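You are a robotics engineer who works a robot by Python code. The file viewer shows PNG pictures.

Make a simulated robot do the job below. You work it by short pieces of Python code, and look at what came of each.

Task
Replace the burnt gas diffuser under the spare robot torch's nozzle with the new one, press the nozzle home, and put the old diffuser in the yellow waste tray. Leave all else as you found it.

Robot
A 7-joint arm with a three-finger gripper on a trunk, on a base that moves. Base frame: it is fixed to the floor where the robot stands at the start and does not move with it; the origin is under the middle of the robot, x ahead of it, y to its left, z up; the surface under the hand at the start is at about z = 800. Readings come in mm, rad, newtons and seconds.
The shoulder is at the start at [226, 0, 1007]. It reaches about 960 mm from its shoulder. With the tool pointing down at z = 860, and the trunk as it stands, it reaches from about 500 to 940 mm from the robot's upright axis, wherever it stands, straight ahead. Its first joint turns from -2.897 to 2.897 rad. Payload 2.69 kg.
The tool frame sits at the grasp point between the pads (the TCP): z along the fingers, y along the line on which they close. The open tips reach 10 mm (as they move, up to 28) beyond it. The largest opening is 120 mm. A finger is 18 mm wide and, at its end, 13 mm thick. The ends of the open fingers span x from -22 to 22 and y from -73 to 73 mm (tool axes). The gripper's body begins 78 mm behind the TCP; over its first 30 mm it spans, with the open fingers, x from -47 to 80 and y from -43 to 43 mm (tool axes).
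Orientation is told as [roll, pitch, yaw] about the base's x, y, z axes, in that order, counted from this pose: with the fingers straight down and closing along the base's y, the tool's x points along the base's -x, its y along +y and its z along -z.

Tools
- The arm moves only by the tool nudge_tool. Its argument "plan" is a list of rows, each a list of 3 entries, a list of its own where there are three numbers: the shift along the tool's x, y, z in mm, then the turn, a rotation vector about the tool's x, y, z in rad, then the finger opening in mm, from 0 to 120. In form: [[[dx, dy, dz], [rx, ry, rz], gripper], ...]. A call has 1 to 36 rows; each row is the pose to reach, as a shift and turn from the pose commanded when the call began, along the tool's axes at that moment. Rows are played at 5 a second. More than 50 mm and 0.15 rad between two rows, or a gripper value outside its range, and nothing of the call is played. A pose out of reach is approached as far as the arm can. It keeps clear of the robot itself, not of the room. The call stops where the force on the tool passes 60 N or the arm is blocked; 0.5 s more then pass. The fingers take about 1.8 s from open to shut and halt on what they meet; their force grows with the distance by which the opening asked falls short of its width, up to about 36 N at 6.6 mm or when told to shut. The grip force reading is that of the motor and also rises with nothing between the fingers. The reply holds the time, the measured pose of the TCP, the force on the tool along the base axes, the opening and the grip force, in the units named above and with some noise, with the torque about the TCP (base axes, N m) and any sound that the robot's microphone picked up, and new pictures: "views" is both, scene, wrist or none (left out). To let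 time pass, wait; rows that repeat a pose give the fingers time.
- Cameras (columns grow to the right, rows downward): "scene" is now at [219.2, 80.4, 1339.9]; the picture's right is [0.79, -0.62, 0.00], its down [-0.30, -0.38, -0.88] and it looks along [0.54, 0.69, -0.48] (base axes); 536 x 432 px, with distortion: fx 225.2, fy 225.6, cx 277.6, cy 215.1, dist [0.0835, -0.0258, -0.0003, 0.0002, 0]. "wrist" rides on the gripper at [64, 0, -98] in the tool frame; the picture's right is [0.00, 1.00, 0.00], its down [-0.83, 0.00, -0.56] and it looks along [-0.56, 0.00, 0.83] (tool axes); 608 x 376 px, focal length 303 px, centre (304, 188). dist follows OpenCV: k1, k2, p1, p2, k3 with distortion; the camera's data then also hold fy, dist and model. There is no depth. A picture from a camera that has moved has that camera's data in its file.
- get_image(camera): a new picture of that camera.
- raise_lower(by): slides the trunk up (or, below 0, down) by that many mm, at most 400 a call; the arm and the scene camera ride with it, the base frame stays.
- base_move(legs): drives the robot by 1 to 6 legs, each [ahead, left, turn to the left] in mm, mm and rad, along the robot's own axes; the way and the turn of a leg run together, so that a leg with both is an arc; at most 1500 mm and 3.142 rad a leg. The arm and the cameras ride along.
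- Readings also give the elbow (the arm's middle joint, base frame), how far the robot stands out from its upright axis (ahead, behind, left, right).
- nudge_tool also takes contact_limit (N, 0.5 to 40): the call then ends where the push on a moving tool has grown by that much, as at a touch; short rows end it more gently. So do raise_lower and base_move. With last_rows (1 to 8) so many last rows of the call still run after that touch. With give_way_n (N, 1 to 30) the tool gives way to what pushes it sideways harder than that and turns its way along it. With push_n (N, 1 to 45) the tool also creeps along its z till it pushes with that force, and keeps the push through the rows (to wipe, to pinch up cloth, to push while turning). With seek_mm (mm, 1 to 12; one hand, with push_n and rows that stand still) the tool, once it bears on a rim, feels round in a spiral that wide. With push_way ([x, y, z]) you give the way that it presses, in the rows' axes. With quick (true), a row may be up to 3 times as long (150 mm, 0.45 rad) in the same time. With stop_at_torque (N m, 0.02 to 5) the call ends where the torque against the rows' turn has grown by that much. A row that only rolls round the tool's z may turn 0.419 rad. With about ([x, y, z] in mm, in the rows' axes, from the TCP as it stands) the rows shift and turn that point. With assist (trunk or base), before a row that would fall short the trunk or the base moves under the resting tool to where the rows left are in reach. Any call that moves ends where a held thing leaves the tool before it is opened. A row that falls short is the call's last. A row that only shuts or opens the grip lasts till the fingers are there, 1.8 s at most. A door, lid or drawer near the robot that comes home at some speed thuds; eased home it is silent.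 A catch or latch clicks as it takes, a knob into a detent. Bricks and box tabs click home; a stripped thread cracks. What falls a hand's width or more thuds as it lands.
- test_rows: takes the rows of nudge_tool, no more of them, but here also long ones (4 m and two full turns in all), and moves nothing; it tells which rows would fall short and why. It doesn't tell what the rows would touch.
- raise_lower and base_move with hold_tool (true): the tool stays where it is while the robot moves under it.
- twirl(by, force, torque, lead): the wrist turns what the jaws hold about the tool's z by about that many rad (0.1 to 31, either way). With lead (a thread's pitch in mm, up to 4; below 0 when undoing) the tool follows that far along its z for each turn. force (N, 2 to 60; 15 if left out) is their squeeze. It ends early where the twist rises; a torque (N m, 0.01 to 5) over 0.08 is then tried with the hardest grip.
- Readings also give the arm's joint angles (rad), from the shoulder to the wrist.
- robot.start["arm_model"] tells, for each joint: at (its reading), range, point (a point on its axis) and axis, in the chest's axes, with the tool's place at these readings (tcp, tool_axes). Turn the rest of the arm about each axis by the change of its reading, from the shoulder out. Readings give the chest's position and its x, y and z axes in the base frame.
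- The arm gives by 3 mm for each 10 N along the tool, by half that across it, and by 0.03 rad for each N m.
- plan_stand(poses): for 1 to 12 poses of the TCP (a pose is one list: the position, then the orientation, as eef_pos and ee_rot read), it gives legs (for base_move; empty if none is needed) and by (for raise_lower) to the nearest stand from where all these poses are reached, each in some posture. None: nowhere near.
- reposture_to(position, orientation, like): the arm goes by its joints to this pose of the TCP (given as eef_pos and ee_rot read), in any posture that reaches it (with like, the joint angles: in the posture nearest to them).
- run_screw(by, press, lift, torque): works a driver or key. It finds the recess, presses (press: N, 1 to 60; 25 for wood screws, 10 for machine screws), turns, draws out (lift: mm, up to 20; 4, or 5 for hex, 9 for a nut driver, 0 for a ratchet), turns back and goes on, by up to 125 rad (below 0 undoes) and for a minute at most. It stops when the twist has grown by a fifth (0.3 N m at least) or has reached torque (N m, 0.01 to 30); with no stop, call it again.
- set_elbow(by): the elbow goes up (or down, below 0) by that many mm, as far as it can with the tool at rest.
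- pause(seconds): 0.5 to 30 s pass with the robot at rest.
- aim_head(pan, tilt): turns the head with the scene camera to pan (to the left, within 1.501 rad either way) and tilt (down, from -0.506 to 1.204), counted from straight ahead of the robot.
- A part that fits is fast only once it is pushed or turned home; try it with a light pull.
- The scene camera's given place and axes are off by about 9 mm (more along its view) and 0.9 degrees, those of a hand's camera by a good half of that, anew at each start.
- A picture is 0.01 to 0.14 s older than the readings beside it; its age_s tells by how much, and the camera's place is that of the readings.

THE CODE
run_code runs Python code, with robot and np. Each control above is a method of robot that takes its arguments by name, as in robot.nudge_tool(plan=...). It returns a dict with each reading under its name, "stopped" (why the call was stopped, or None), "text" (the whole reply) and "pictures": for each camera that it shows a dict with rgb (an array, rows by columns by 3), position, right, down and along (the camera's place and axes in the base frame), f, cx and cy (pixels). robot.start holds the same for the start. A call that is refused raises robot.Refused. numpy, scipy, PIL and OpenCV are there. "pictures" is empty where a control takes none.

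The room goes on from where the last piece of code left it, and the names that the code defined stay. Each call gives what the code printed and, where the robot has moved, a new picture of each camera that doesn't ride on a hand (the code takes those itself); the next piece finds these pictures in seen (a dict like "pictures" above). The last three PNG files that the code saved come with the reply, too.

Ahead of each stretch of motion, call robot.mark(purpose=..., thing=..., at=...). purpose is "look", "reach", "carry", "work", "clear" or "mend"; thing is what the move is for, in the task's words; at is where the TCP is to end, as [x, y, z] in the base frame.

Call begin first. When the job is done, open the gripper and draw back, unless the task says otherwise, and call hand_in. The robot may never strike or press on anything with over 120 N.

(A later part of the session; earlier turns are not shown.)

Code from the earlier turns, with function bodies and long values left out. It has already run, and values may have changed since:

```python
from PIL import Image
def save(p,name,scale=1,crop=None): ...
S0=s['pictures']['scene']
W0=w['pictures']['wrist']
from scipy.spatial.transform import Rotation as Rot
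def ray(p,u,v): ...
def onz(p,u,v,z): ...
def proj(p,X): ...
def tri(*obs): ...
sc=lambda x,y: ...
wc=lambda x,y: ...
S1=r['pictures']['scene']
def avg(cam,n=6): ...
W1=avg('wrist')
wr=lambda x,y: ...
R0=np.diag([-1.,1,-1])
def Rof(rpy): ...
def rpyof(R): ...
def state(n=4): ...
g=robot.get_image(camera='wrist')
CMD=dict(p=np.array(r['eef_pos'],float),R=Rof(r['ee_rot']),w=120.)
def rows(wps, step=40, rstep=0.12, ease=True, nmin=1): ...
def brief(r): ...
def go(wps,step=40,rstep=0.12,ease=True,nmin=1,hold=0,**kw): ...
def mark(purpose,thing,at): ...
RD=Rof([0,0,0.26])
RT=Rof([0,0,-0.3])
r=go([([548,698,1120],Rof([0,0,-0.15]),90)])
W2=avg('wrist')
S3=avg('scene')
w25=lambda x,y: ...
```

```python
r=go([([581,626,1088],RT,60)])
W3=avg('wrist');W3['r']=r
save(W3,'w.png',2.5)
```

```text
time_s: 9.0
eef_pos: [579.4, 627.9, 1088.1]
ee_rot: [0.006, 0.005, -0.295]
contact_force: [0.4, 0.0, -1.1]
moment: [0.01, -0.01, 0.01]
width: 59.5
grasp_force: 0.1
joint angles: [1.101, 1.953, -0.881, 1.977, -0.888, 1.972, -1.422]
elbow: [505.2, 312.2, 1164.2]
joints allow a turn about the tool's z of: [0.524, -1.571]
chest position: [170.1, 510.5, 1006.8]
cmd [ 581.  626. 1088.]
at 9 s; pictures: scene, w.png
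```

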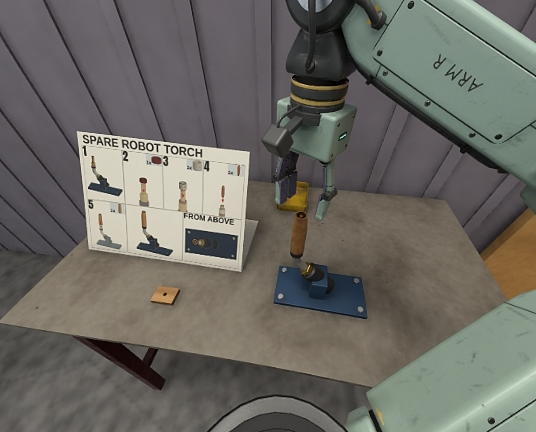

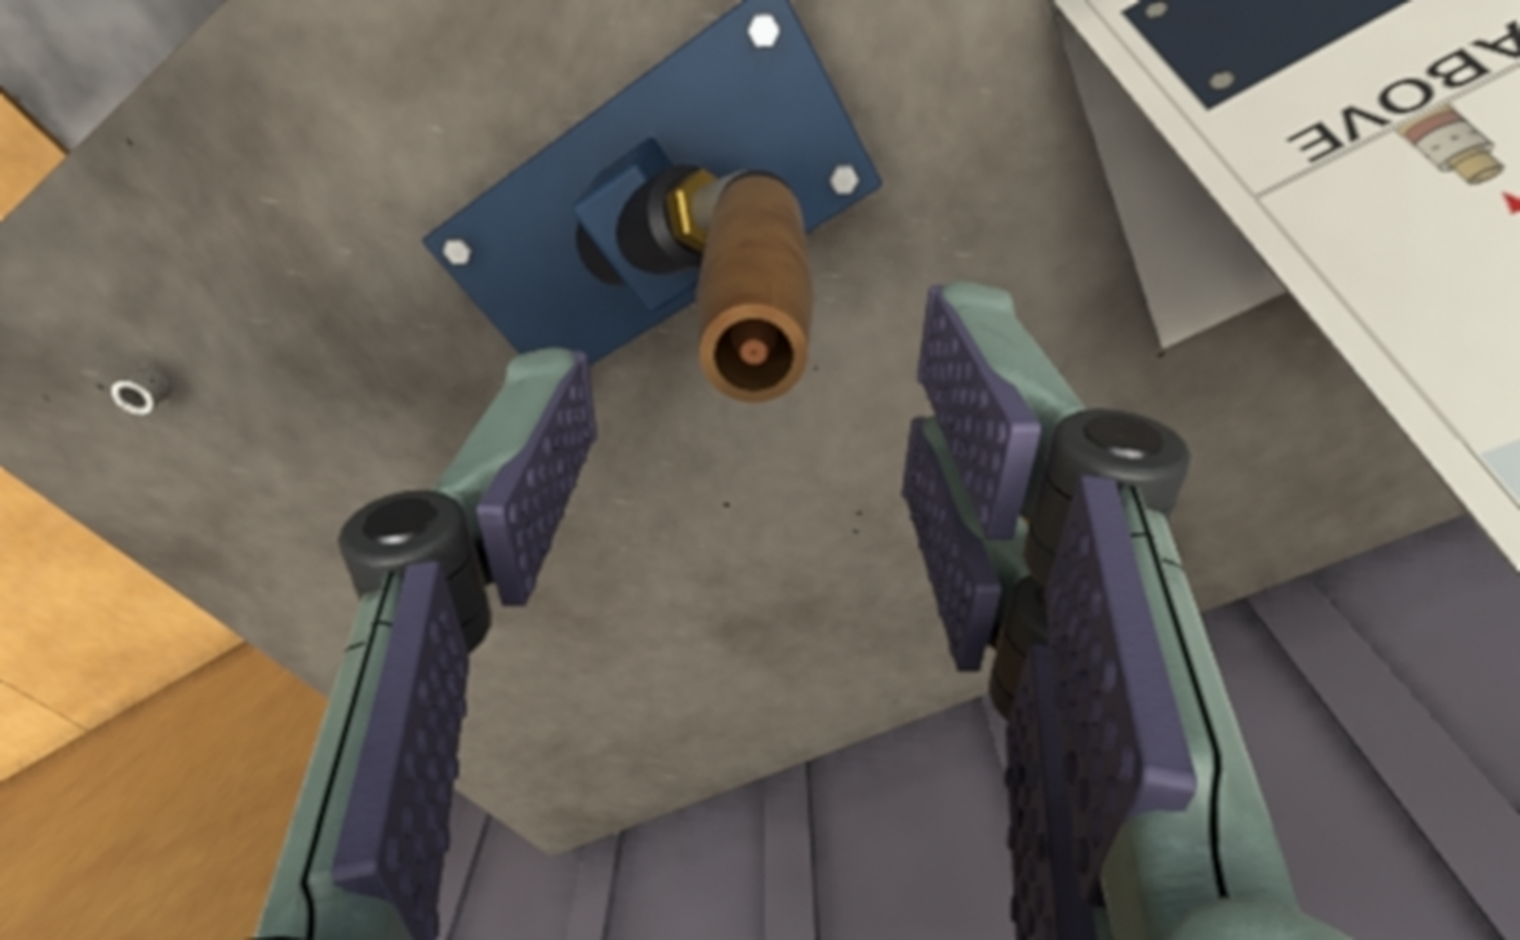

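```python
from scipy.optimize import least_squares
from scipy import ndimage as ndi
def blob(p,u,v,rad,sign):
    g=np.asarray(p['rgb'],float).mean(2)
    for it in range(3):
        yy,xx=np.mgrid[:g.shape[0],:g.shape[1]];d=np.hypot(xx-u,yy-v)
        bg=np.median(g[(d>rad)&(d<rad+2)]);a=sign*(g-bg)*(d<=rad);m=a.max();a=np.clip(a-0.3*m,0,0.4*m)
        u,v=(a*xx).sum()/a.sum(),(a*yy).sum()/a.sum()
    return u,v
V=dict(W0=W0,W1=W1,W2=W2,W3=W3)
OBS={}
def add(n,vn,uv,rad=0,sign=1):
    if rad: uv=blob(V[vn],*uv,rad,sign)
    OBS.setdefault(n,{})[vn]=uv
add('b1','W0',wc(1121,157),7);add('b1','W1',wr(1228,793),8);add('b1','W2',w25(642,123),8);add('b1','W3',w25(763,30),8)
add('b2','W0',wc(854,221),7);add('b2','W2',w25(353,266),7);add('b2','W3',w25(456,251),7)
add('b3','W1',wr(1186,664),6);add('b3','W2',w25(706,255),7);add('b3','W3',w25(843,179),8)
add('s1','W2',w25(590,517),3,-1);add('s1','W3',w25(726,504),3,-1);add('s1','W1',wr(1337,482),3,-1)
add('s2','W2',w25(710,538),3,-1);add('s2','W3',w25(859,513),3,-1)
add('s3','W2',w25(707,553),3,-1);add('s3','W3',w25(856,531),3,-1)
add('s4','W0',wc(684,85),3,-1);add('s4','W2',w25(48,122),3,-1);add('s4','W3',w25(129,142),3,-1)
add('d','W0',wc(566.5,247.5));add('d','W2',w25(24,353));add('d','W3',w25(132,397))
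add('c','W0',wc(586,631));add('c','W2',w25(400,823));add('c','W3',w25(550,855))
add('nt','W2',w25(518.5,440.5));add('nt','W3',w25(753.5,351.5))
add('pc','W1',wr(1003,699));add('pc','W2',w25(889,131))
def corr(p,x):
    q=dict(p);A=np.stack([p['right'],p['down'],p['along']],1);u,_,vt=np.linalg.svd(A);A=u@vt
    q['position']=p['position']+A@x[:3];B=A@Rot.from_rotvec(x[3:6]).as_matrix()
    q['right'],q['down'],q['along']=B.T;return q
def BA(verbose=True):
    names=[n for n in OBS if len(OBS[n])>1];vs=list(V)
    X0=np.concatenate([tri(*[(V[v],*uv) for v,uv in OBS[n].items()])[0] for n in names])
    nv=len(vs)
    def f(x):
        C={v:corr(V[v],x[:6]+x[6+6*i:12+6*i]) for i,v in enumerate(vs)};X=x[6+6*nv:].reshape(-1,3);res=[]
        for n,Xi in zip(names,X):
            for v,uv in OBS[n].items(): res+=list((proj(C[v],Xi)[0]-uv)/0.4)
        return np.r_[res,x[:3]/3,x[3:6]/0.006,(x[6:6+6*nv].reshape(-1,6)/[.3,.3,.3,.001,.001,.001]).ravel()]
    s=least_squares(f,np.r_[np.zeros(6+6*nv),X0],x_scale='jac',loss='soft_l1',f_scale=2)
    sd=np.sqrt(np.diag(np.linalg.inv(s.jac.T@s.jac)))
    if verbose:
        print('mount',s.x[:6].round(4),sd[:6].round(4),'cost',s.cost)
        for n,Xi in zip(names,s.x[6+6*nv:].reshape(-1,3)): print(n,Xi.round(1))
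        print(s.x[6:6+6*nv].reshape(-1,6).round(4))
    return s.x[:6]
np.set_printoptions(suppress=True,linewidth=150)
MX=BA()
for i in range(3):
    q=robot.get_image(camera='wrist')['pictures']['wrist'];print(q['position'],q['right'],q['along'])
```

```text
mount [-1.4454 -0.6354 -0.4398  0.0019 -0.0061 -0.0045] [2.0187 2.5796 2.8313 0.0047 0.0027 0.0017] cost 5.268948218952173
b1 [537.3 637.6 812.9]
b2 [584.9 463.9 813. ]
b3 [606.7 656.7 811.9]
s1 [781.8 540.3 796.7]
s2 [811.4 620.  797.7]
s3 [824.5 614.5 798.6]
s4 [495.5 332.4 798.2]
d [606.1 249.8 813.3]
c [1120.2  255.6  794.5]
nt [ 580.4  623.2 1041.1]
pc [560.  758.3 802.5]
[[-0.0032  0.0176 -0.003  -0.0001 -0.0001 -0.    ]
 [-0.099   0.0598 -0.0368 -0.0002 -0.0006 -0.0004]
 [ 0.3137 -0.0864 -0.0844  0.0007  0.0008  0.0006]
 [-0.2017  0.0021  0.1213 -0.0003 -0.0003 -0.0003]]
[ 518.9  645.8 1187.1] [0.2871 0.958  0.0029] [ 0.5289 -0.156  -0.8342]
[ 518.9  645.8 1187.1] [0.2871 0.958  0.0029] [ 0.5289 -0.156  -0.8342]
[ 518.9  645.8 1187.1] [0.2871 0.958  0.0029] [ 0.5289 -0.156  -0.8342]
at 9 s; pictures: none, as the robot has not moved
```

```python
from PIL import ImageDraw
def overlay(p,circles,scale=6,crop=None,pts=(),mx=None,gain=1.0):
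    q=corr(p,MX if mx is None else mx) if 'dist' not in p else p
    a=np.linspace(0,2*np.pi,49)
    cs=[proj(q,np.stack([c[0]+c[3]*np.cos(a),c[1]+c[3]*np.sin(a),c[2]+0*a],1)) for c in circles]
    if crop is None:
        al=np.vstack(cs);crop=tuple(int(v) for v in np.r_[al.min(0)-12,al.max(0)+12])
    im=Image.fromarray(np.clip(np.asarray(p['rgb'])*gain,0,255).astype('uint8')).crop(crop);im=im.resize((im.width*scale,im.height*scale),Image.BICUBIC)
    d=ImageDraw.Draw(im)
    for c in cs:
        for u,v in (c+.5-crop[:2])*scale: d.ellipse([u-1,v-1,u+1,v+1],fill=(0,255,0))
    for X in pts:
        u,v=(proj(q,X)[0]+.5-crop[:2])*scale;d.ellipse([u-2,v-2,u+2,v+2],fill=(255,0,0))
    return im
def side(ims,name):
    o=Image.new('RGB',(sum(i.width for i in ims),max(i.height for i in ims)));x=0
    for i in ims: o.paste(i,(x,0));x+=i.width
    o.save(name)
ax=(580.4,623.2)
cs=[(*ax,1042,11),(*ax,1042,8),(*ax,1020,13.5),(*ax,980,13.5),(*ax,942,13.5)]
side([overlay(W,cs) for W in (W1,W2,W3)],'o.png')
save(W3,'w.png',6,(170,100,430,280))
```

```text
at 9 s; pictures: o.png, w.png
```

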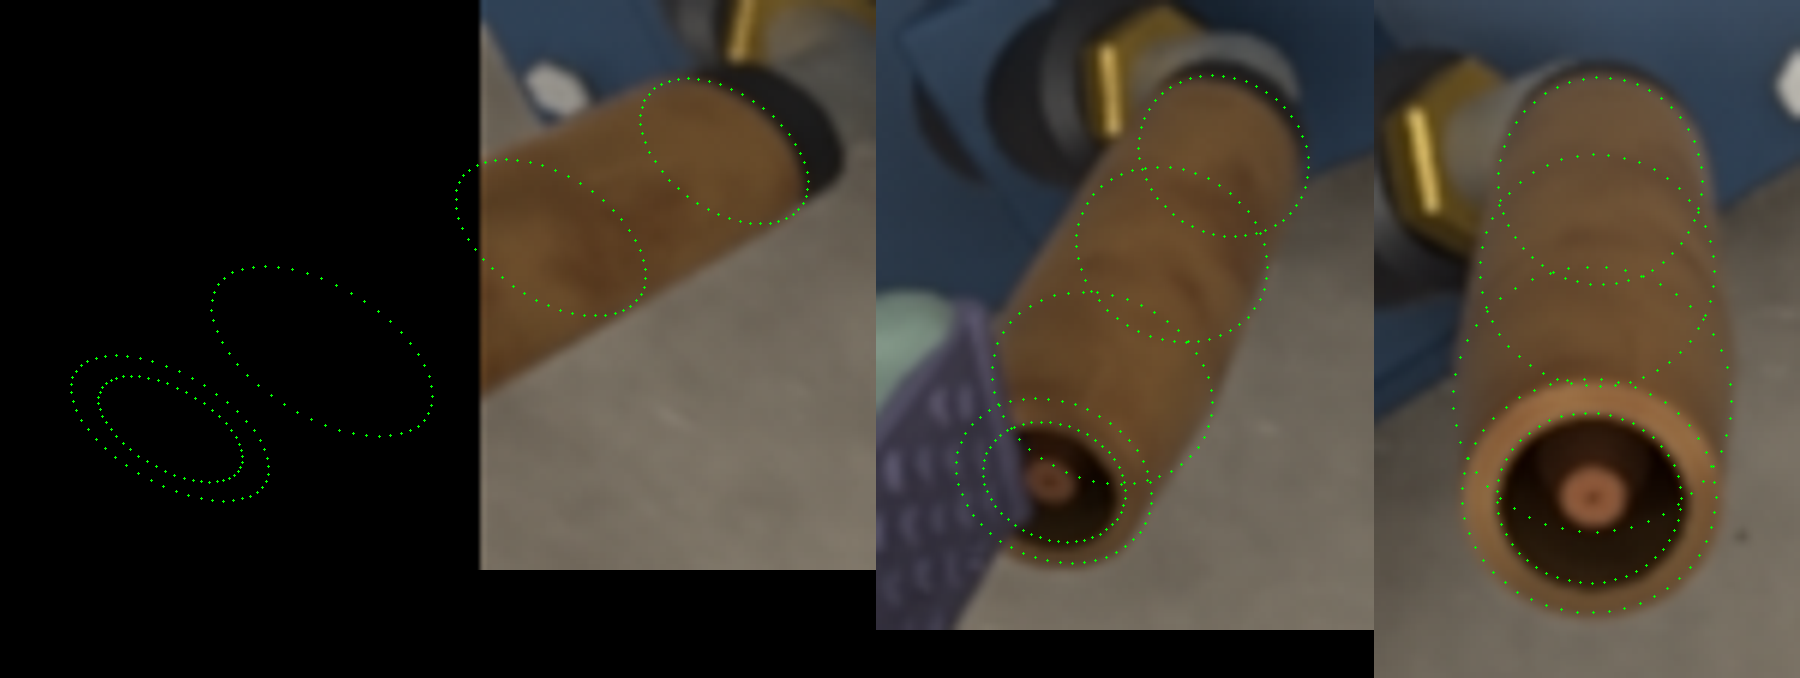

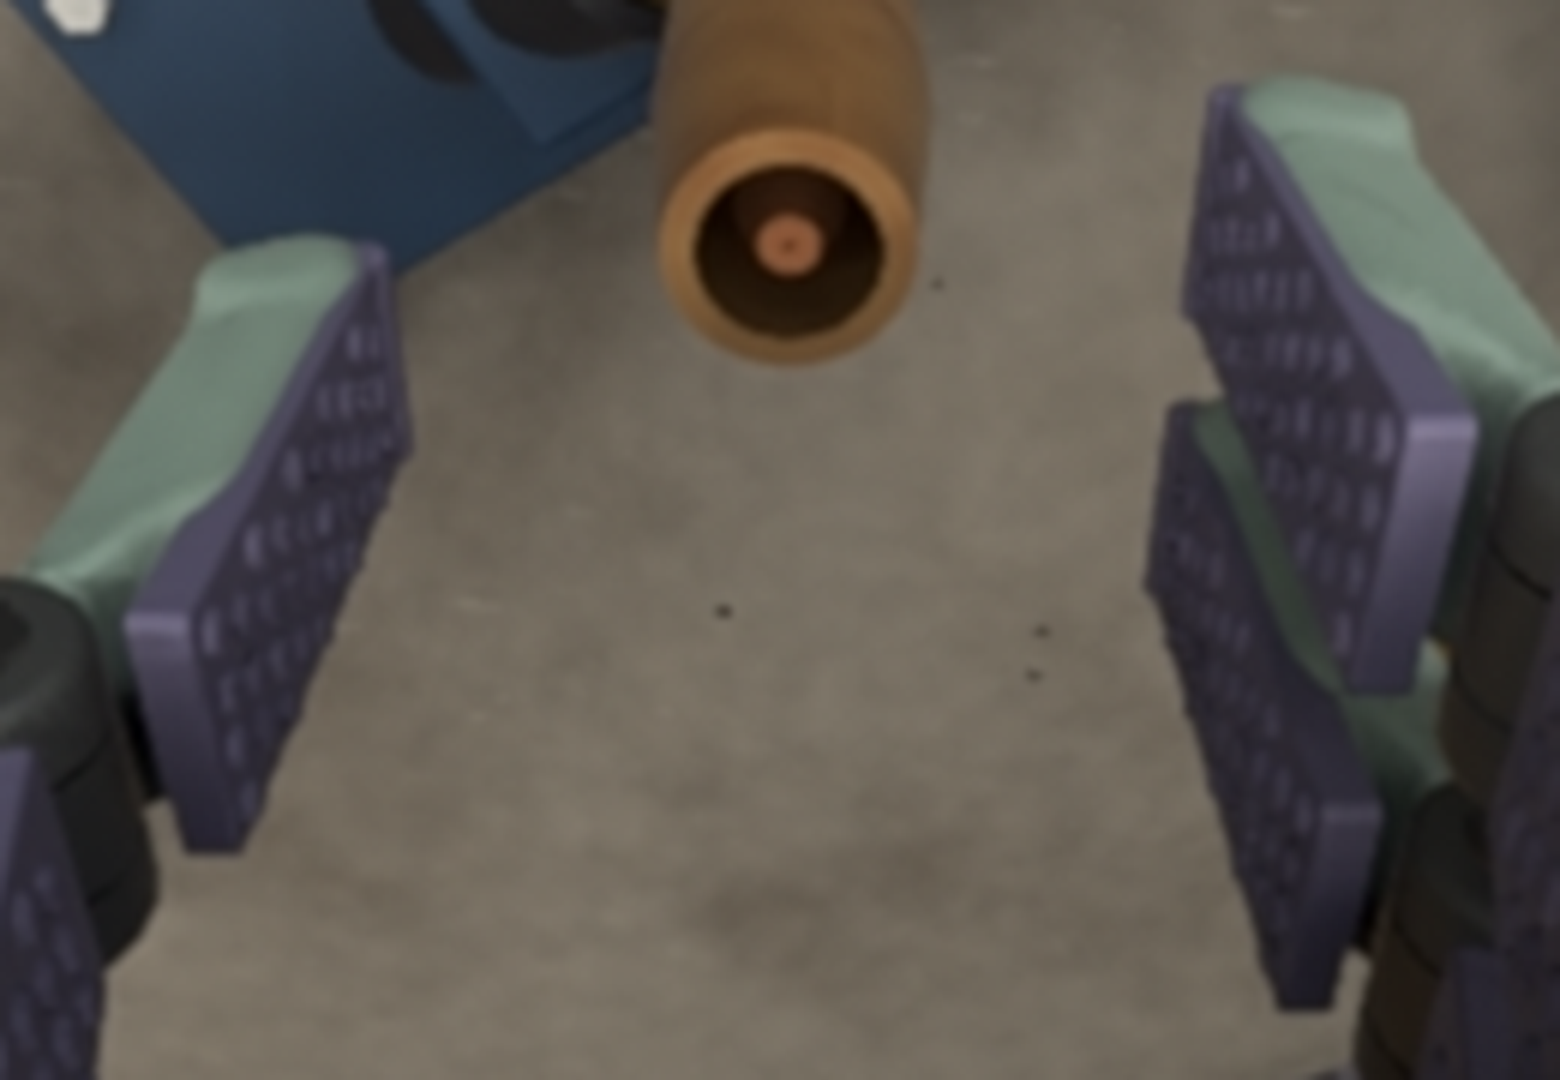

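```python
W0['r']=robot.start
def mount(W):
    R=Rof(W['r']['ee_rot']);A=np.stack([W['right'],W['down'],W['along']],1)
    return R.T@(W['position']-W['r']['eef_pos']),R.T@A
ms=[mount(W) for W in (W0,W2,W3)]
for m in ms: print(m[0].round(2),m[1].round(4).ravel())
A=np.mean([m[1] for m in ms],0)
WT=dict(W3);WT.update(position=np.mean([m[0] for m in ms],0),right=A[:,0],down=A[:,1],along=A[:,2])
fp=np.array([(386,248),(412,445),(190,625),(242,850),(1213,90),(1184,310),(1408,425),(1345,692),(1170,405),(1146,580),(1322,808),(1280,1008)])/6-.5+[170,100]
def fres(mx,y):
    a1,a2,c,zt,zb,w,w2=y;P=[]
    for xc,s in ((0,-1),(c,1),(-c,1)):
        P+=[(xc+a1,s*w/2,zt),(xc-a1,s*w/2,zt),(xc+a2,s*w2/2,zb),(xc-a2,s*w2/2,zb)]
    return np.r_[((proj(corr(WT,mx),P)-fp)/0.7).ravel(),(a2-9)/0.5,(c-13)/0.5,(w-59.7)/0.7,(w2-59.7)/0.7]
def BA(verbose=True):
    names=[n for n in OBS if len(OBS[n])>1];vs=list(V)
    X0=np.concatenate([tri(*[(V[v],*uv) for v,uv in OBS[n].items()])[0] for n in names])
    nv=len(vs)
    def f(x):
        C={v:corr(V[v],x[:6]+x[6+6*i:12+6*i]) for i,v in enumerate(vs)};X=x[6+6*nv:-7].reshape(-1,3);res=[]
        for n,Xi in zip(names,X):
            for v,uv in OBS[n].items(): res+=list((proj(C[v],Xi)[0]-uv)/0.4)
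        return np.r_[res,x[:3]/3,x[3:6]/0.006,(x[6:6+6*nv].reshape(-1,6)/[.3,.3,.3,.001,.001,.001]).ravel(),fres(x[:6],x[-7:])]
    s=least_squares(f,np.r_[np.zeros(6+6*nv),X0,9,9,13,25,-20,60,60],x_scale='jac',loss='soft_l1',f_scale=2)
    sd=np.sqrt(np.diag(np.linalg.inv(s.jac.T@s.jac)))
    global PT
    PT=dict(zip(names,s.x[6+6*nv:-7].reshape(-1,3)))
    if verbose:
        print('mount',s.x[:6].round(4),sd[:6].round(4),'cost',s.cost,'fing',s.x[-7:].round(1))
        for n,Xi in PT.items(): print(n,Xi.round(1))
        print(fres(s.x[:6],s.x[-7:]).round(1))
    return s.x[:6]
MX=BA()
```

```text
[ 64.9   -0.34 -97.94] [ 0.0035 -0.8306 -0.5567  1.      0.0032  0.0016  0.0004 -0.5567  0.8306]
[ 63.5   -1.86 -98.38] [ 0.0041 -0.8307 -0.5567  1.      0.0025  0.0037 -0.0017 -0.5568  0.8307]
[ 63.58   0.13 -98.68] [ 0.0038 -0.8316 -0.5556  1.0001  0.0051 -0.0005  0.0031 -0.5554  0.8314]
mount [ 2.9211 -1.2666 -0.7513 -0.003  -0.0071 -0.0053] [0.2477 1.8646 2.5868 0.0038 0.002  0.0013] cost 14.659871143491744 fing [  8.4   8.2  12.5  22.9 -22.3  58.7  61.2]
b1 [539.  641.1 812.7]
b2 [586.6 467.4 813.6]
b3 [608.6 660.1 811.5]
s1 [783.8 543.7 797.7]
s2 [813.8 623.4 798.1]
s3 [827.  617.9 799. ]
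s4 [497.2 335.9 798.8]
d [607.7 253.4 814.6]
c [1121.9  259.1  797.9]
nt [ 581.2  627.3 1041.5]
pc [561.9 762.  801.4]
[ 0.2  0.1  0.4 -0.  -0.2 -1.   0.1  0.2  0.3 -0.   0.2 -0.5 -0.7  0.3  0.4 -0.   0.5 -0.3  0.5  0.3 -0.2  0.2 -0.6  0.4 -1.5 -1.1 -1.4  2.2]
at 9 s; pictures: none, as the robot has not moved
```

```python
RT=Rof([-0.004,-0.004,-0.3])
mark('reach',"spare robot torch's nozzle",[581,627,1000])
r=go([([582.3,625.8,1000],RT,44)],step=30)
W4=avg('wrist');W4['r']=r
print(mount(W4))
ax=(581.2,627.3)
cs=[(*ax,1043,11),(*ax,1043,8),(*ax,1020,14),(*ax,942,14)]
save(W4,'w.png',2.5);overlay(W4,cs,5).save('o.png')
```

```text
time_s: 10.3
eef_pos: [581.7, 628.0, 1001.7]
ee_rot: [-0.005, 0.001, -0.296]
contact_force: [1.0, 0.6, -0.3]
moment: [0.03, -0.01, 0.0]
width: 43.4
grasp_force: 0.0
joint angles: [1.166, 1.888, -1.04, 2.162, -0.995, 1.801, -1.431]
elbow: [498.5, 288.3, 1135.3]
joints allow a turn about the tool's z of: [0.698, -1.571]
chest position: [170.1, 510.4, 1007.4]
cmd [ 582.3  625.8 1000. ]
(array([ 64.48240753,  -0.89004427, -98.43234702]), array([[ 0.00362756, -0.83212341, -0.55444446],
       [ 0.99994066,  0.00317554,  0.00163772],
       [ 0.00040395, -0.55445521,  0.83214818]]))
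at 10 s; pictures: scene, w.png, o.png
```

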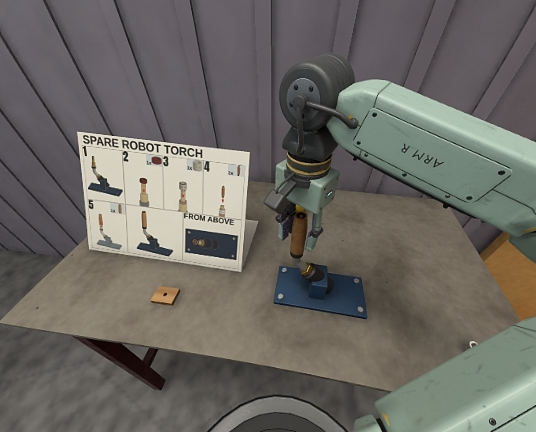

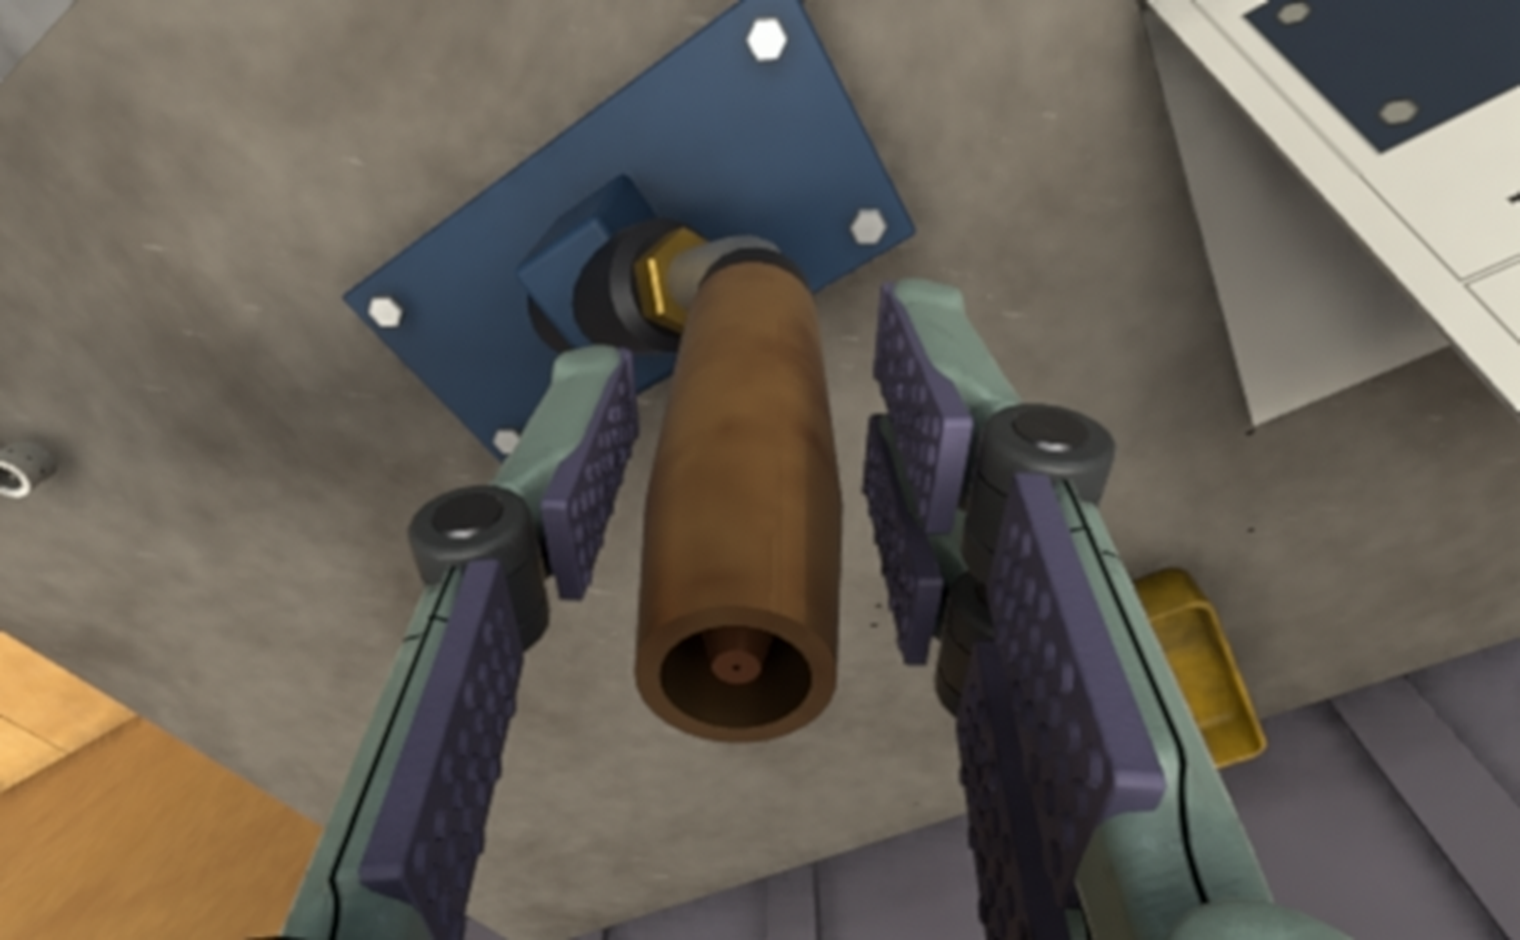

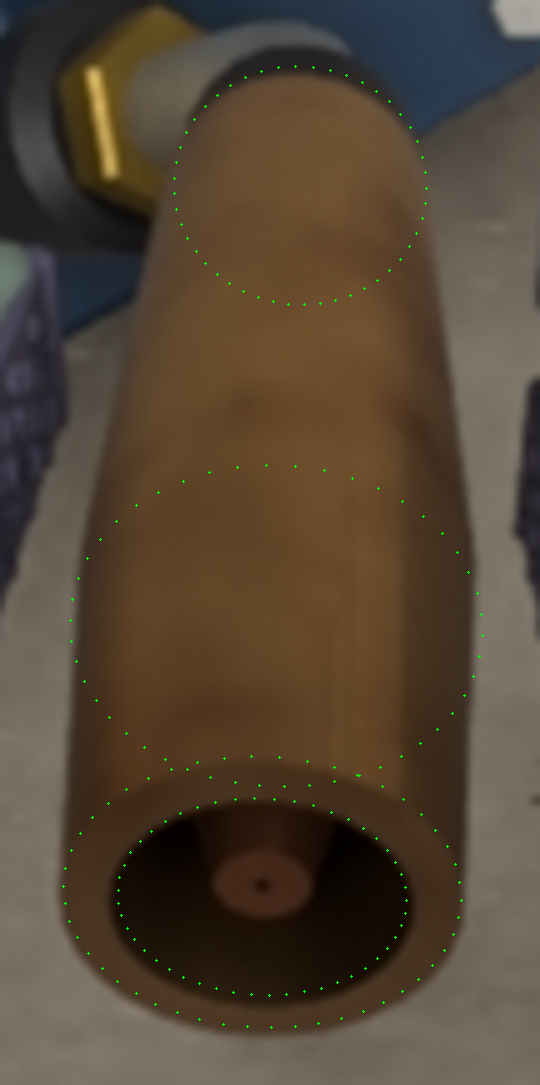

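```python
V['W4']=W4
add('b1','W4',w25(766,39),11);add('b2','W4',w25(385,312),9);add('b3','W4',w25(868,226),9);add('s2','W4',w25(879,605),2.5,-1);add('s3','W4',w25(874,625),3,-1);add('nt','W4',w25(736,667))
def remount(Ws):
    global WT
    ms=[mount(W) for W in Ws];A=np.mean([m[1] for m in ms],0)
    WT.update(position=np.mean([m[0] for m in ms],0),right=A[:,0],down=A[:,1],along=A[:,2])
remount((W0,W2,W3,W4));MX=BA()
r=go([(CMD['p'],None,0)])
W5=avg('wrist');W5['r']=r
save(W5,'w.png',2.5)
```

```text
mount [ 2.9249 -1.0903 -0.634  -0.0023 -0.0068 -0.0054] [0.2122 1.825  2.5637 0.0027 0.0017 0.0013] cost 16.47267370903348 fing [  8.4   8.2  12.4  23.1 -22.2  58.8  61.3]
b1 [538.7 641.4 812.9]
b2 [586.3 467.6 813.9]
b3 [608.3 660.6 812.2]
s1 [783.6 543.9 797.5]
s2 [812.5 623.7 799.4]
s3 [827.1 618.  798.4]
s4 [497.1 336.2 798.8]
d [607.6 253.7 814.5]
c [1121.4  259.6  797.5]
nt [ 580.9  627.4 1042.1]
pc [561.7 762.1 801.3]
[ 0.1  0.1  0.3 -0.  -0.1 -1.   0.1  0.3  0.3  0.   0.2 -0.5 -0.8  0.3  0.4 -0.   0.5 -0.4  0.5  0.3 -0.2  0.3 -0.6  0.4 -1.5 -1.1 -1.3  2.2]
time_s: 11.2
eef_pos: [580.3, 627.3, 1001.1]
ee_rot: [-0.002, -0.003, -0.297]
contact_force: [0.3, -2.8, -0.3]
mean force: [0.11, -1.71, 0.24]
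moment: [-0.07, 0.01, -0.02]
width: 28.3
grasp_force: 35.9
joint angles: [1.168, 1.888, -1.037, 2.168, -0.998, 1.801, -1.428]
elbow: [497.4, 290.9, 1138.0]
joints allow a turn about the tool's z of: [0.698, -1.571]
chest position: [170.2, 510.3, 1007.4]
cmd [ 582.3  625.8 1000. ]
at 11 s; pictures: scene, w.png
```

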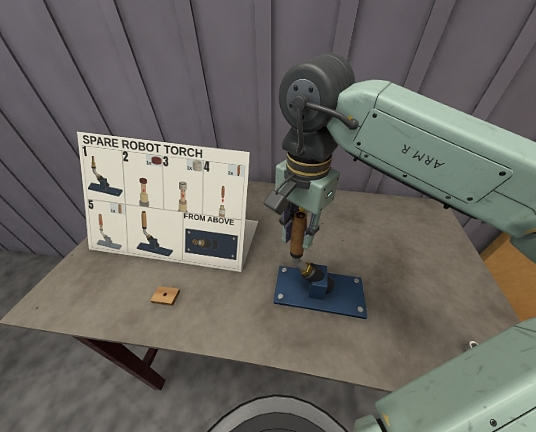

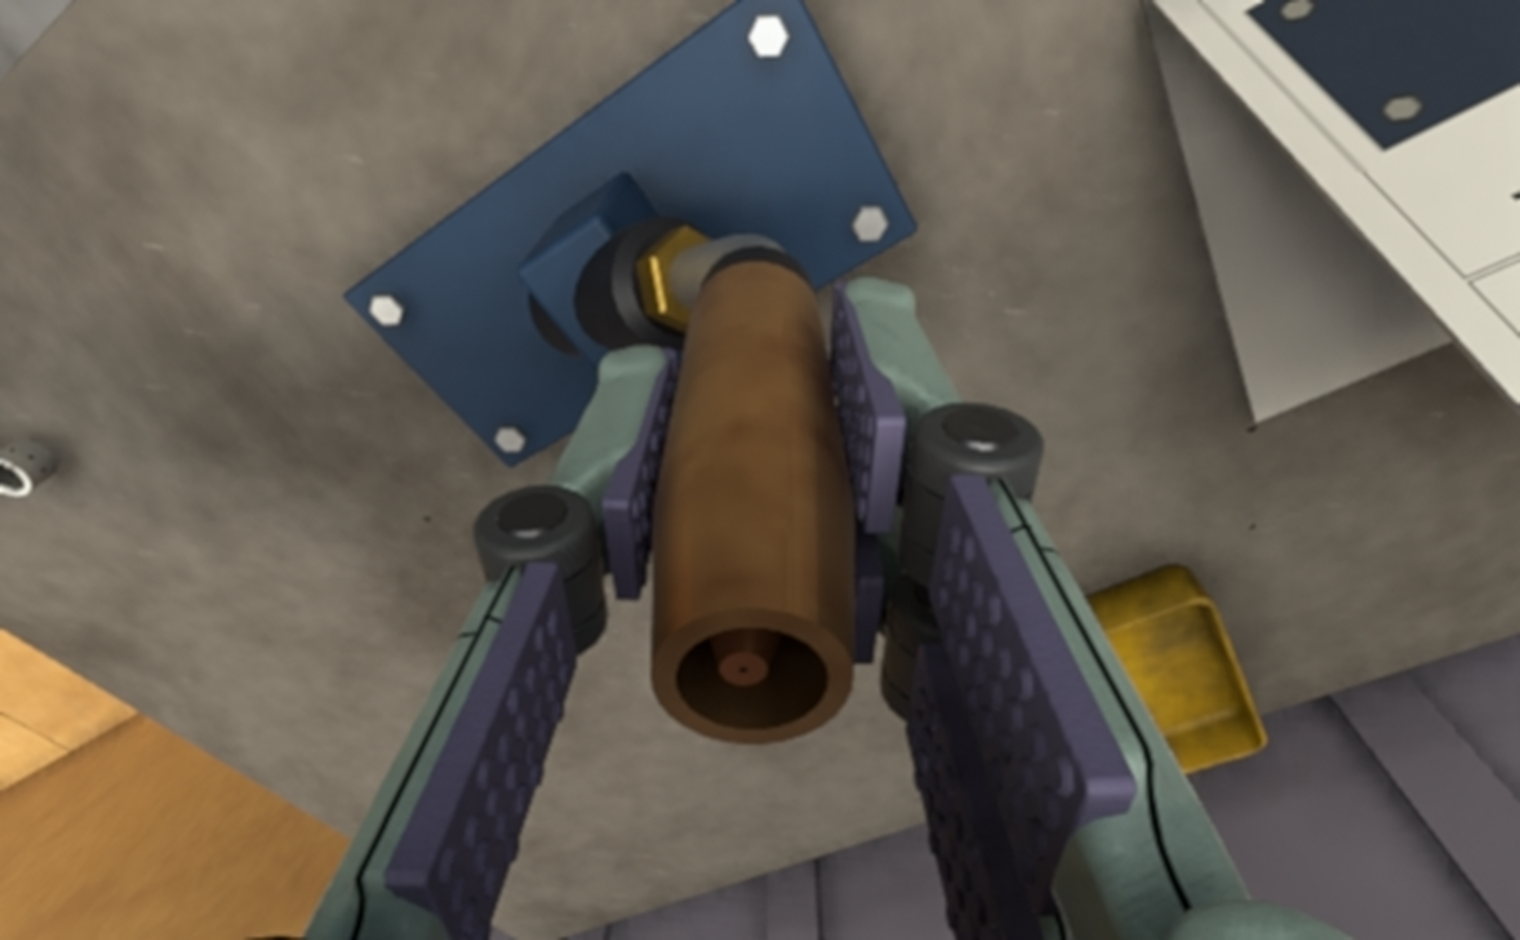

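```python
mark('work',"spare robot torch's nozzle",[581,627,1118])
r=go([([582.1,625.2,1012],None,0)],step=3,ease=False)
W6=avg('wrist');W6['r']=r
save(W6,'w.png',2.5)
```

```text
time_s: 12.6
eef_pos: [580.6, 628.6, 1010.4]
ee_rot: [0.002, -0.004, -0.296]
contact_force: [0.8, -0.3, -4.5]
moment: [0.01, -0.05, 0.0]
width: 28.3
grasp_force: 36.6
joint angles: [1.168, 1.897, -1.016, 2.15, -0.983, 1.813, -1.433]
elbow: [497.1, 292.3, 1139.2]
joints allow a turn about the tool's z of: [0.698, -1.571]
chest position: [170.4, 510.5, 1007.6]
cmd [ 582.1  625.2 1012. ]
at 13 s; pictures: scene, w.png
```

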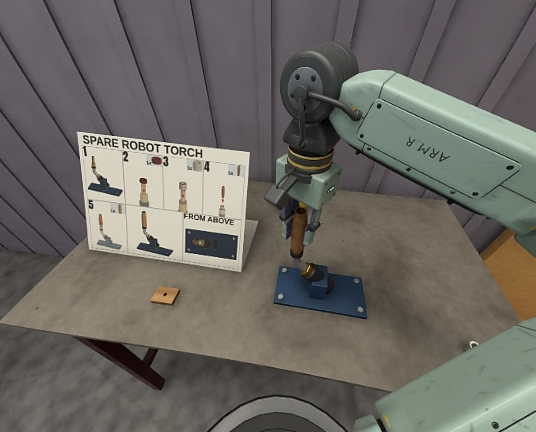

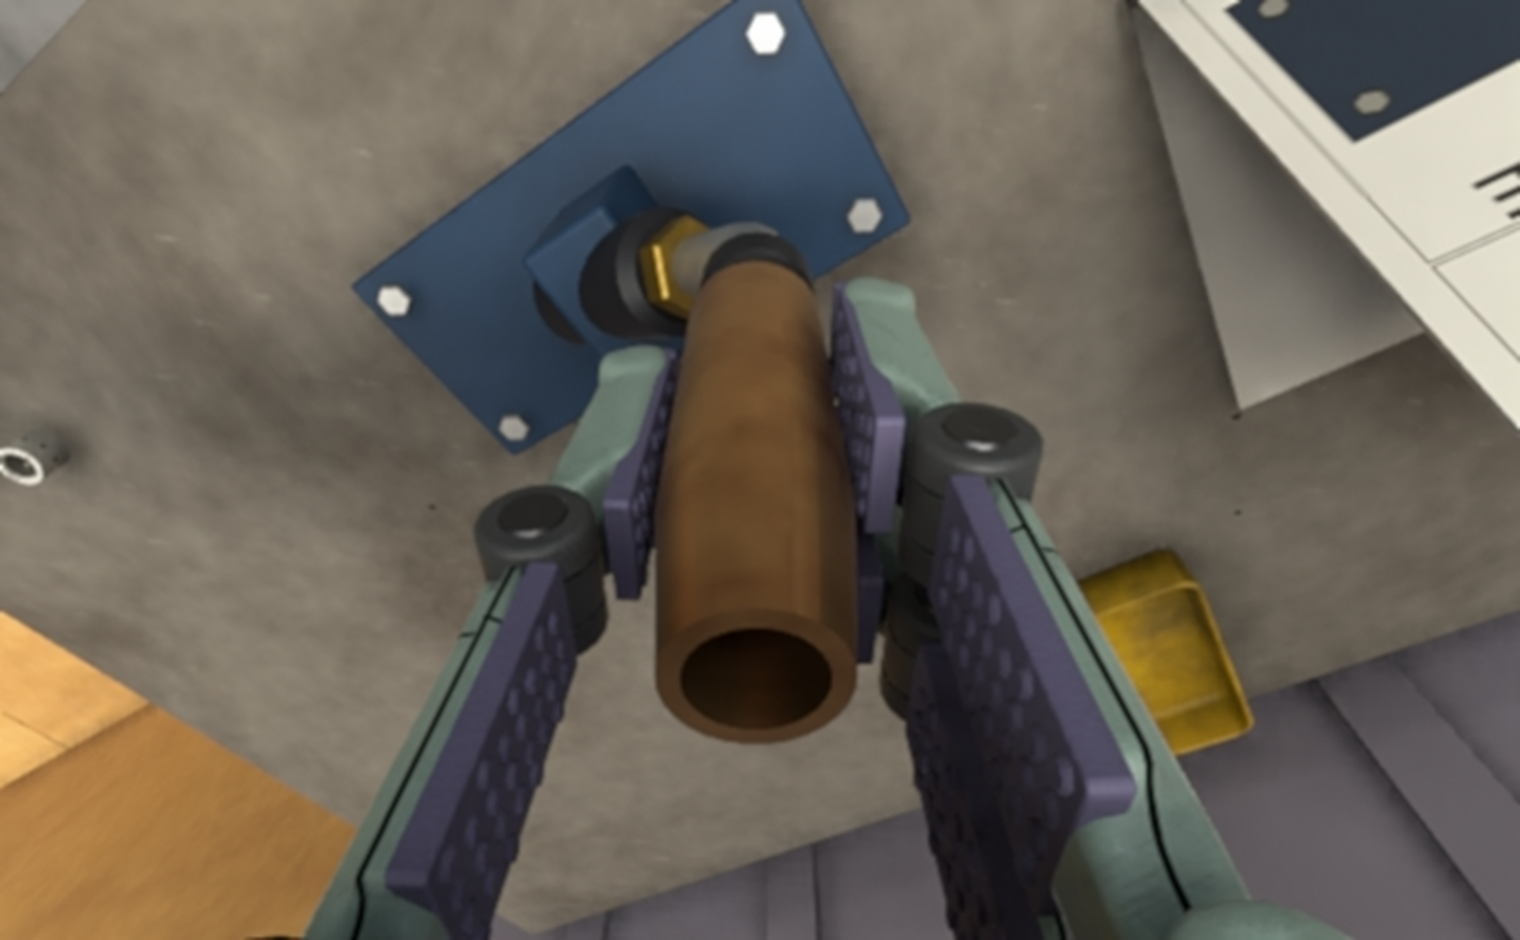

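```python
r=go([([582.1,625.2,1118],None,0)],step=12)
W7=avg('wrist');W7['r']=r;S7=avg('scene')
save(W7,'w.png',2.5);save(S7,'s.png',8,(255,140,355,290))
```

```text
time_s: 14.9
eef_pos: [580.7, 627.2, 1118.6]
ee_rot: [-0.002, -0.001, -0.293]
contact_force: [0.3, 0.2, -1.6]
moment: [-0.04, -0.02, 0.01]
width: 28.3
grasp_force: 36.3
joint angles: [1.124, 2.044, -0.876, 1.897, -0.84, 1.976, -1.48]
elbow: [489.5, 320.7, 1192.1]
joints allow a turn about the tool's z of: [0.349, -1.571]
chest position: [170.3, 510.4, 1006.6]
heard: pop
cmd [ 582.1  625.2 1118. ]
at 15 s; pictures: scene, w.png, s.png
```

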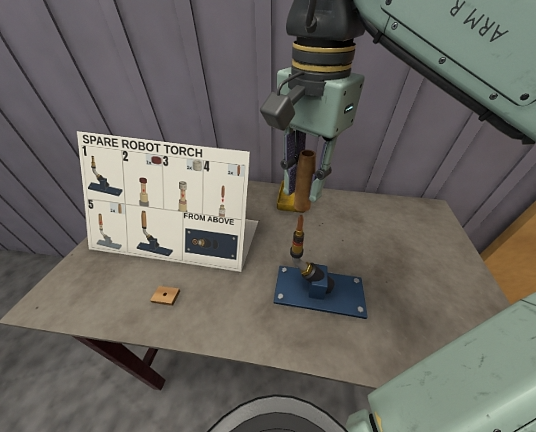

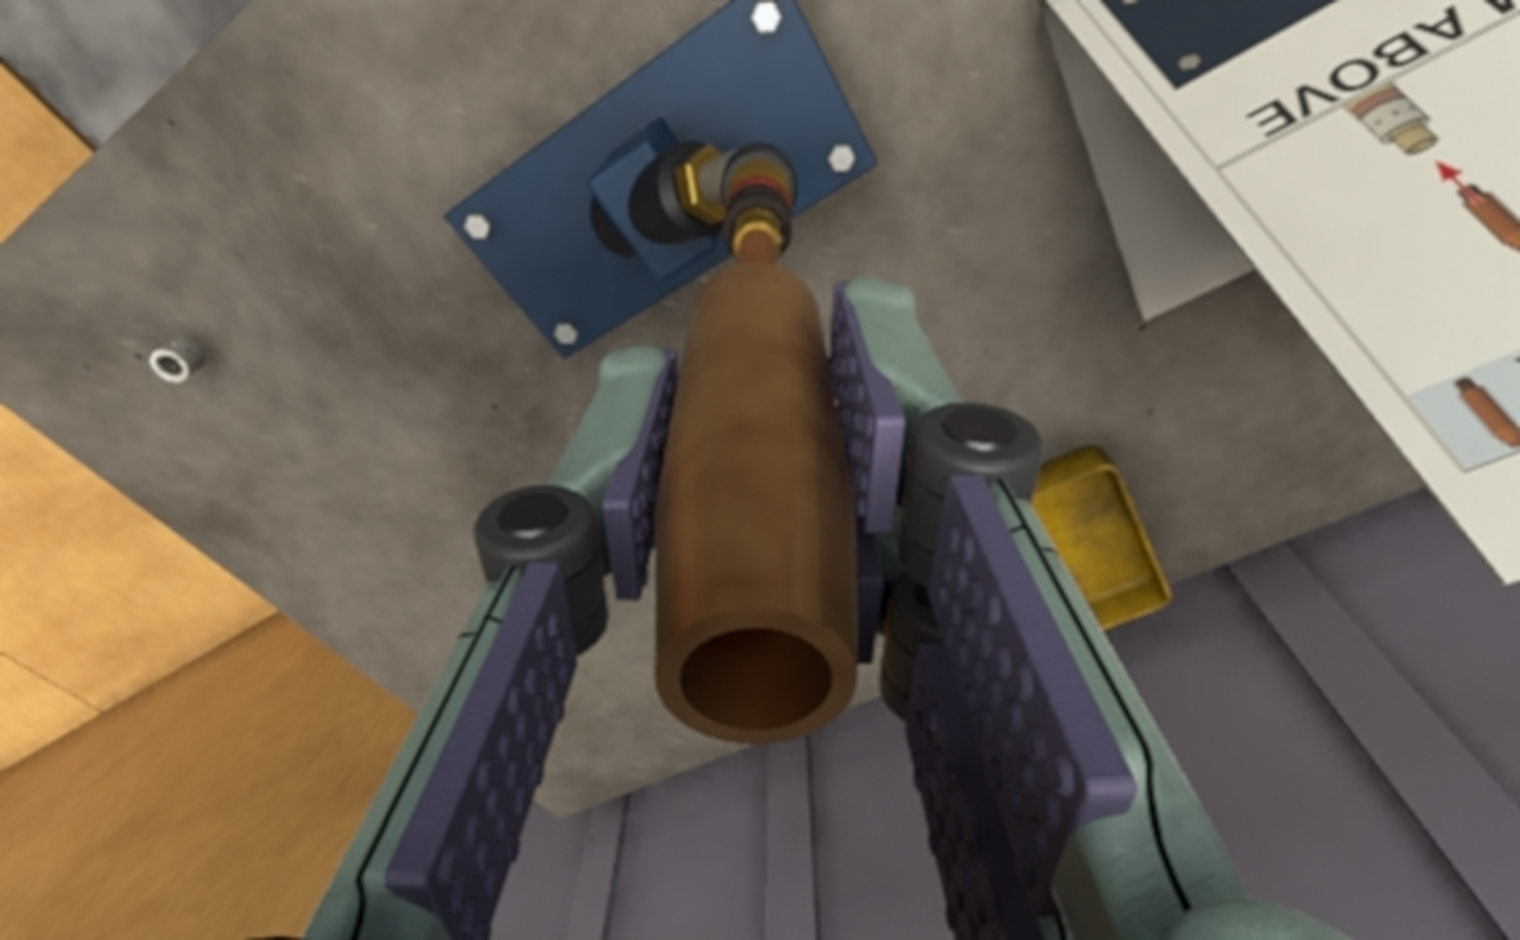

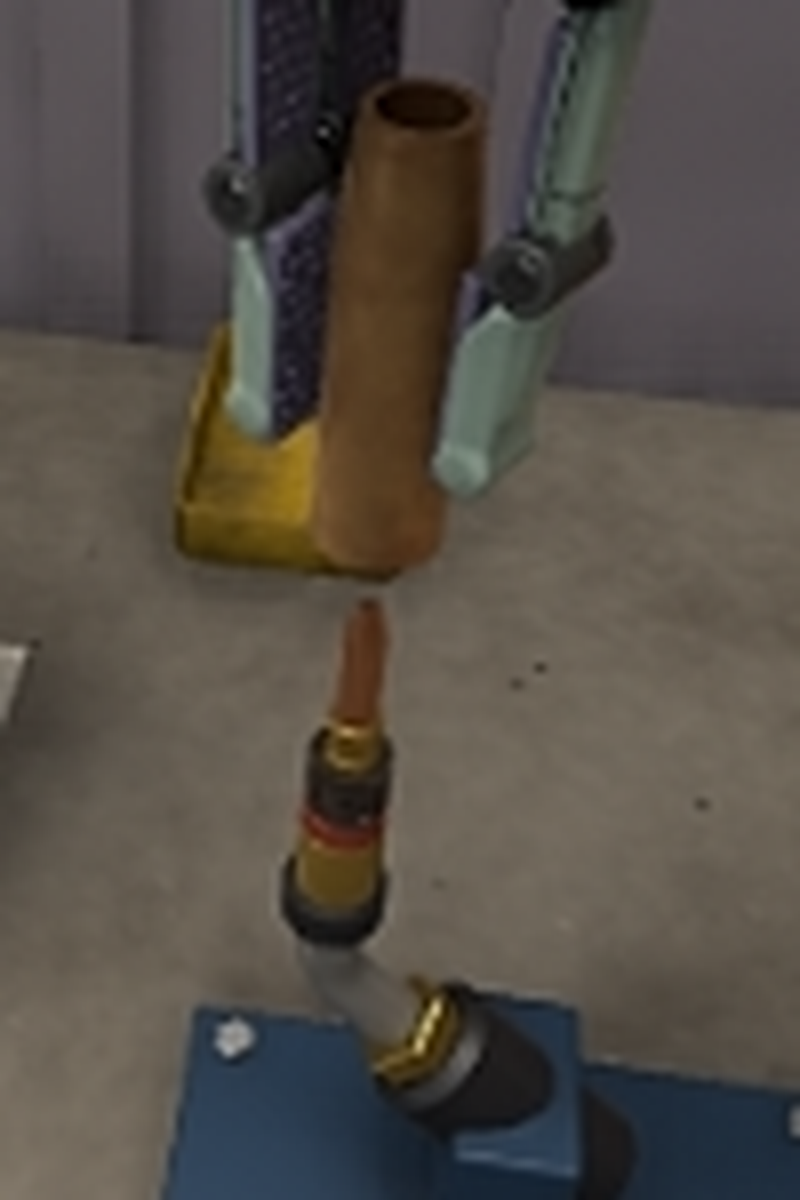

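```python
def bez(p0,p1,p2,p3,n=12):
    t=np.linspace(0,1,n+1)[1:,None];p0,p1,p2,p3=[np.array(p,float) for p in (p0,p1,p2,p3)]
    return (1-t)**3*p0+3*(1-t)**2*t*p1+3*(1-t)*t*t*p2+t**3*p3
def curve(c1,c2,p3,R=None,w=None,n=16,p0=None):
    P=bez(CMD['p'] if p0 is None else p0,c1,c2,p3,n);R=CMD['R'] if R is None else R;w=CMD['w'] if w is None else w
    rv=Rot.from_matrix(CMD['R'].T@R).as_rotvec()
    return [(p,CMD['R']@Rot.from_rotvec(rv*(i+1)/n).as_matrix(),CMD['w']+(w-CMD['w'])*(i+1)/n) for i,p in enumerate(P)]
NP=np.array([715,455.])
wp=curve([650,540,1118],[*NP,1040],[*NP,872])
print(robot.test_rows(plan=rows(wp)[0])['text'])
mark('carry',"spare robot torch's nozzle",[*NP,858])
r=go(wp)
W8=avg('wrist');W8['r']=r
r=go([([*NP,852],None,0)],step=2,ease=False,contact_limit=3)
W9=avg('wrist');W9['r']=r
save(W9,'w.png',2)
```

```text
every row is in reach
time_s: 17.7
eef_pos: [714.0, 457.2, 872.9]
ee_rot: [-0.002, -0.001, -0.298]
contact_force: [-0.1, -0.1, -1.7]
moment: [0.0, -0.04, 0.02]
width: 28.3
grasp_force: 36.2
joint angles: [1.431, 1.761, -1.435, 1.943, -1.347, 1.627, -2.053]
elbow: [437.0, 222.1, 1077.0]
joints allow a turn about the tool's z of: [2.269, -0.873]
chest position: [170.2, 510.5, 1007.1]
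cmd [715. 455. 872.]
STOPPED stopped in row 10: the force on the tool changed by as much as was asked; the commanded pose now lies on the row's line, as far along as the tool got
time_s: 20.5
eef_pos: [714.7, 457.6, 852.4]
ee_rot: [-0.002, -0.001, -0.298]
contact_force: [0.2, -0.5, -0.6]
moment: [0.03, 0.01, 0.03]
width: 28.3
grasp_force: 35.5
joint angles: [1.429, 1.737, -1.468, 1.957, -1.381, 1.602, -2.044]
elbow: [438.6, 225.4, 1070.2]
joints allow a turn about the tool's z of: [2.793, -0.873]
chest position: [170.2, 510.4, 1007.1]
stopped in row 10: the force on the tool changed by as much as was asked; the commanded pose now lies on the row's line, as far along as the tool got
cmd [714.7 457.6 852.4]
at 21 s; pictures: scene, w.png
```

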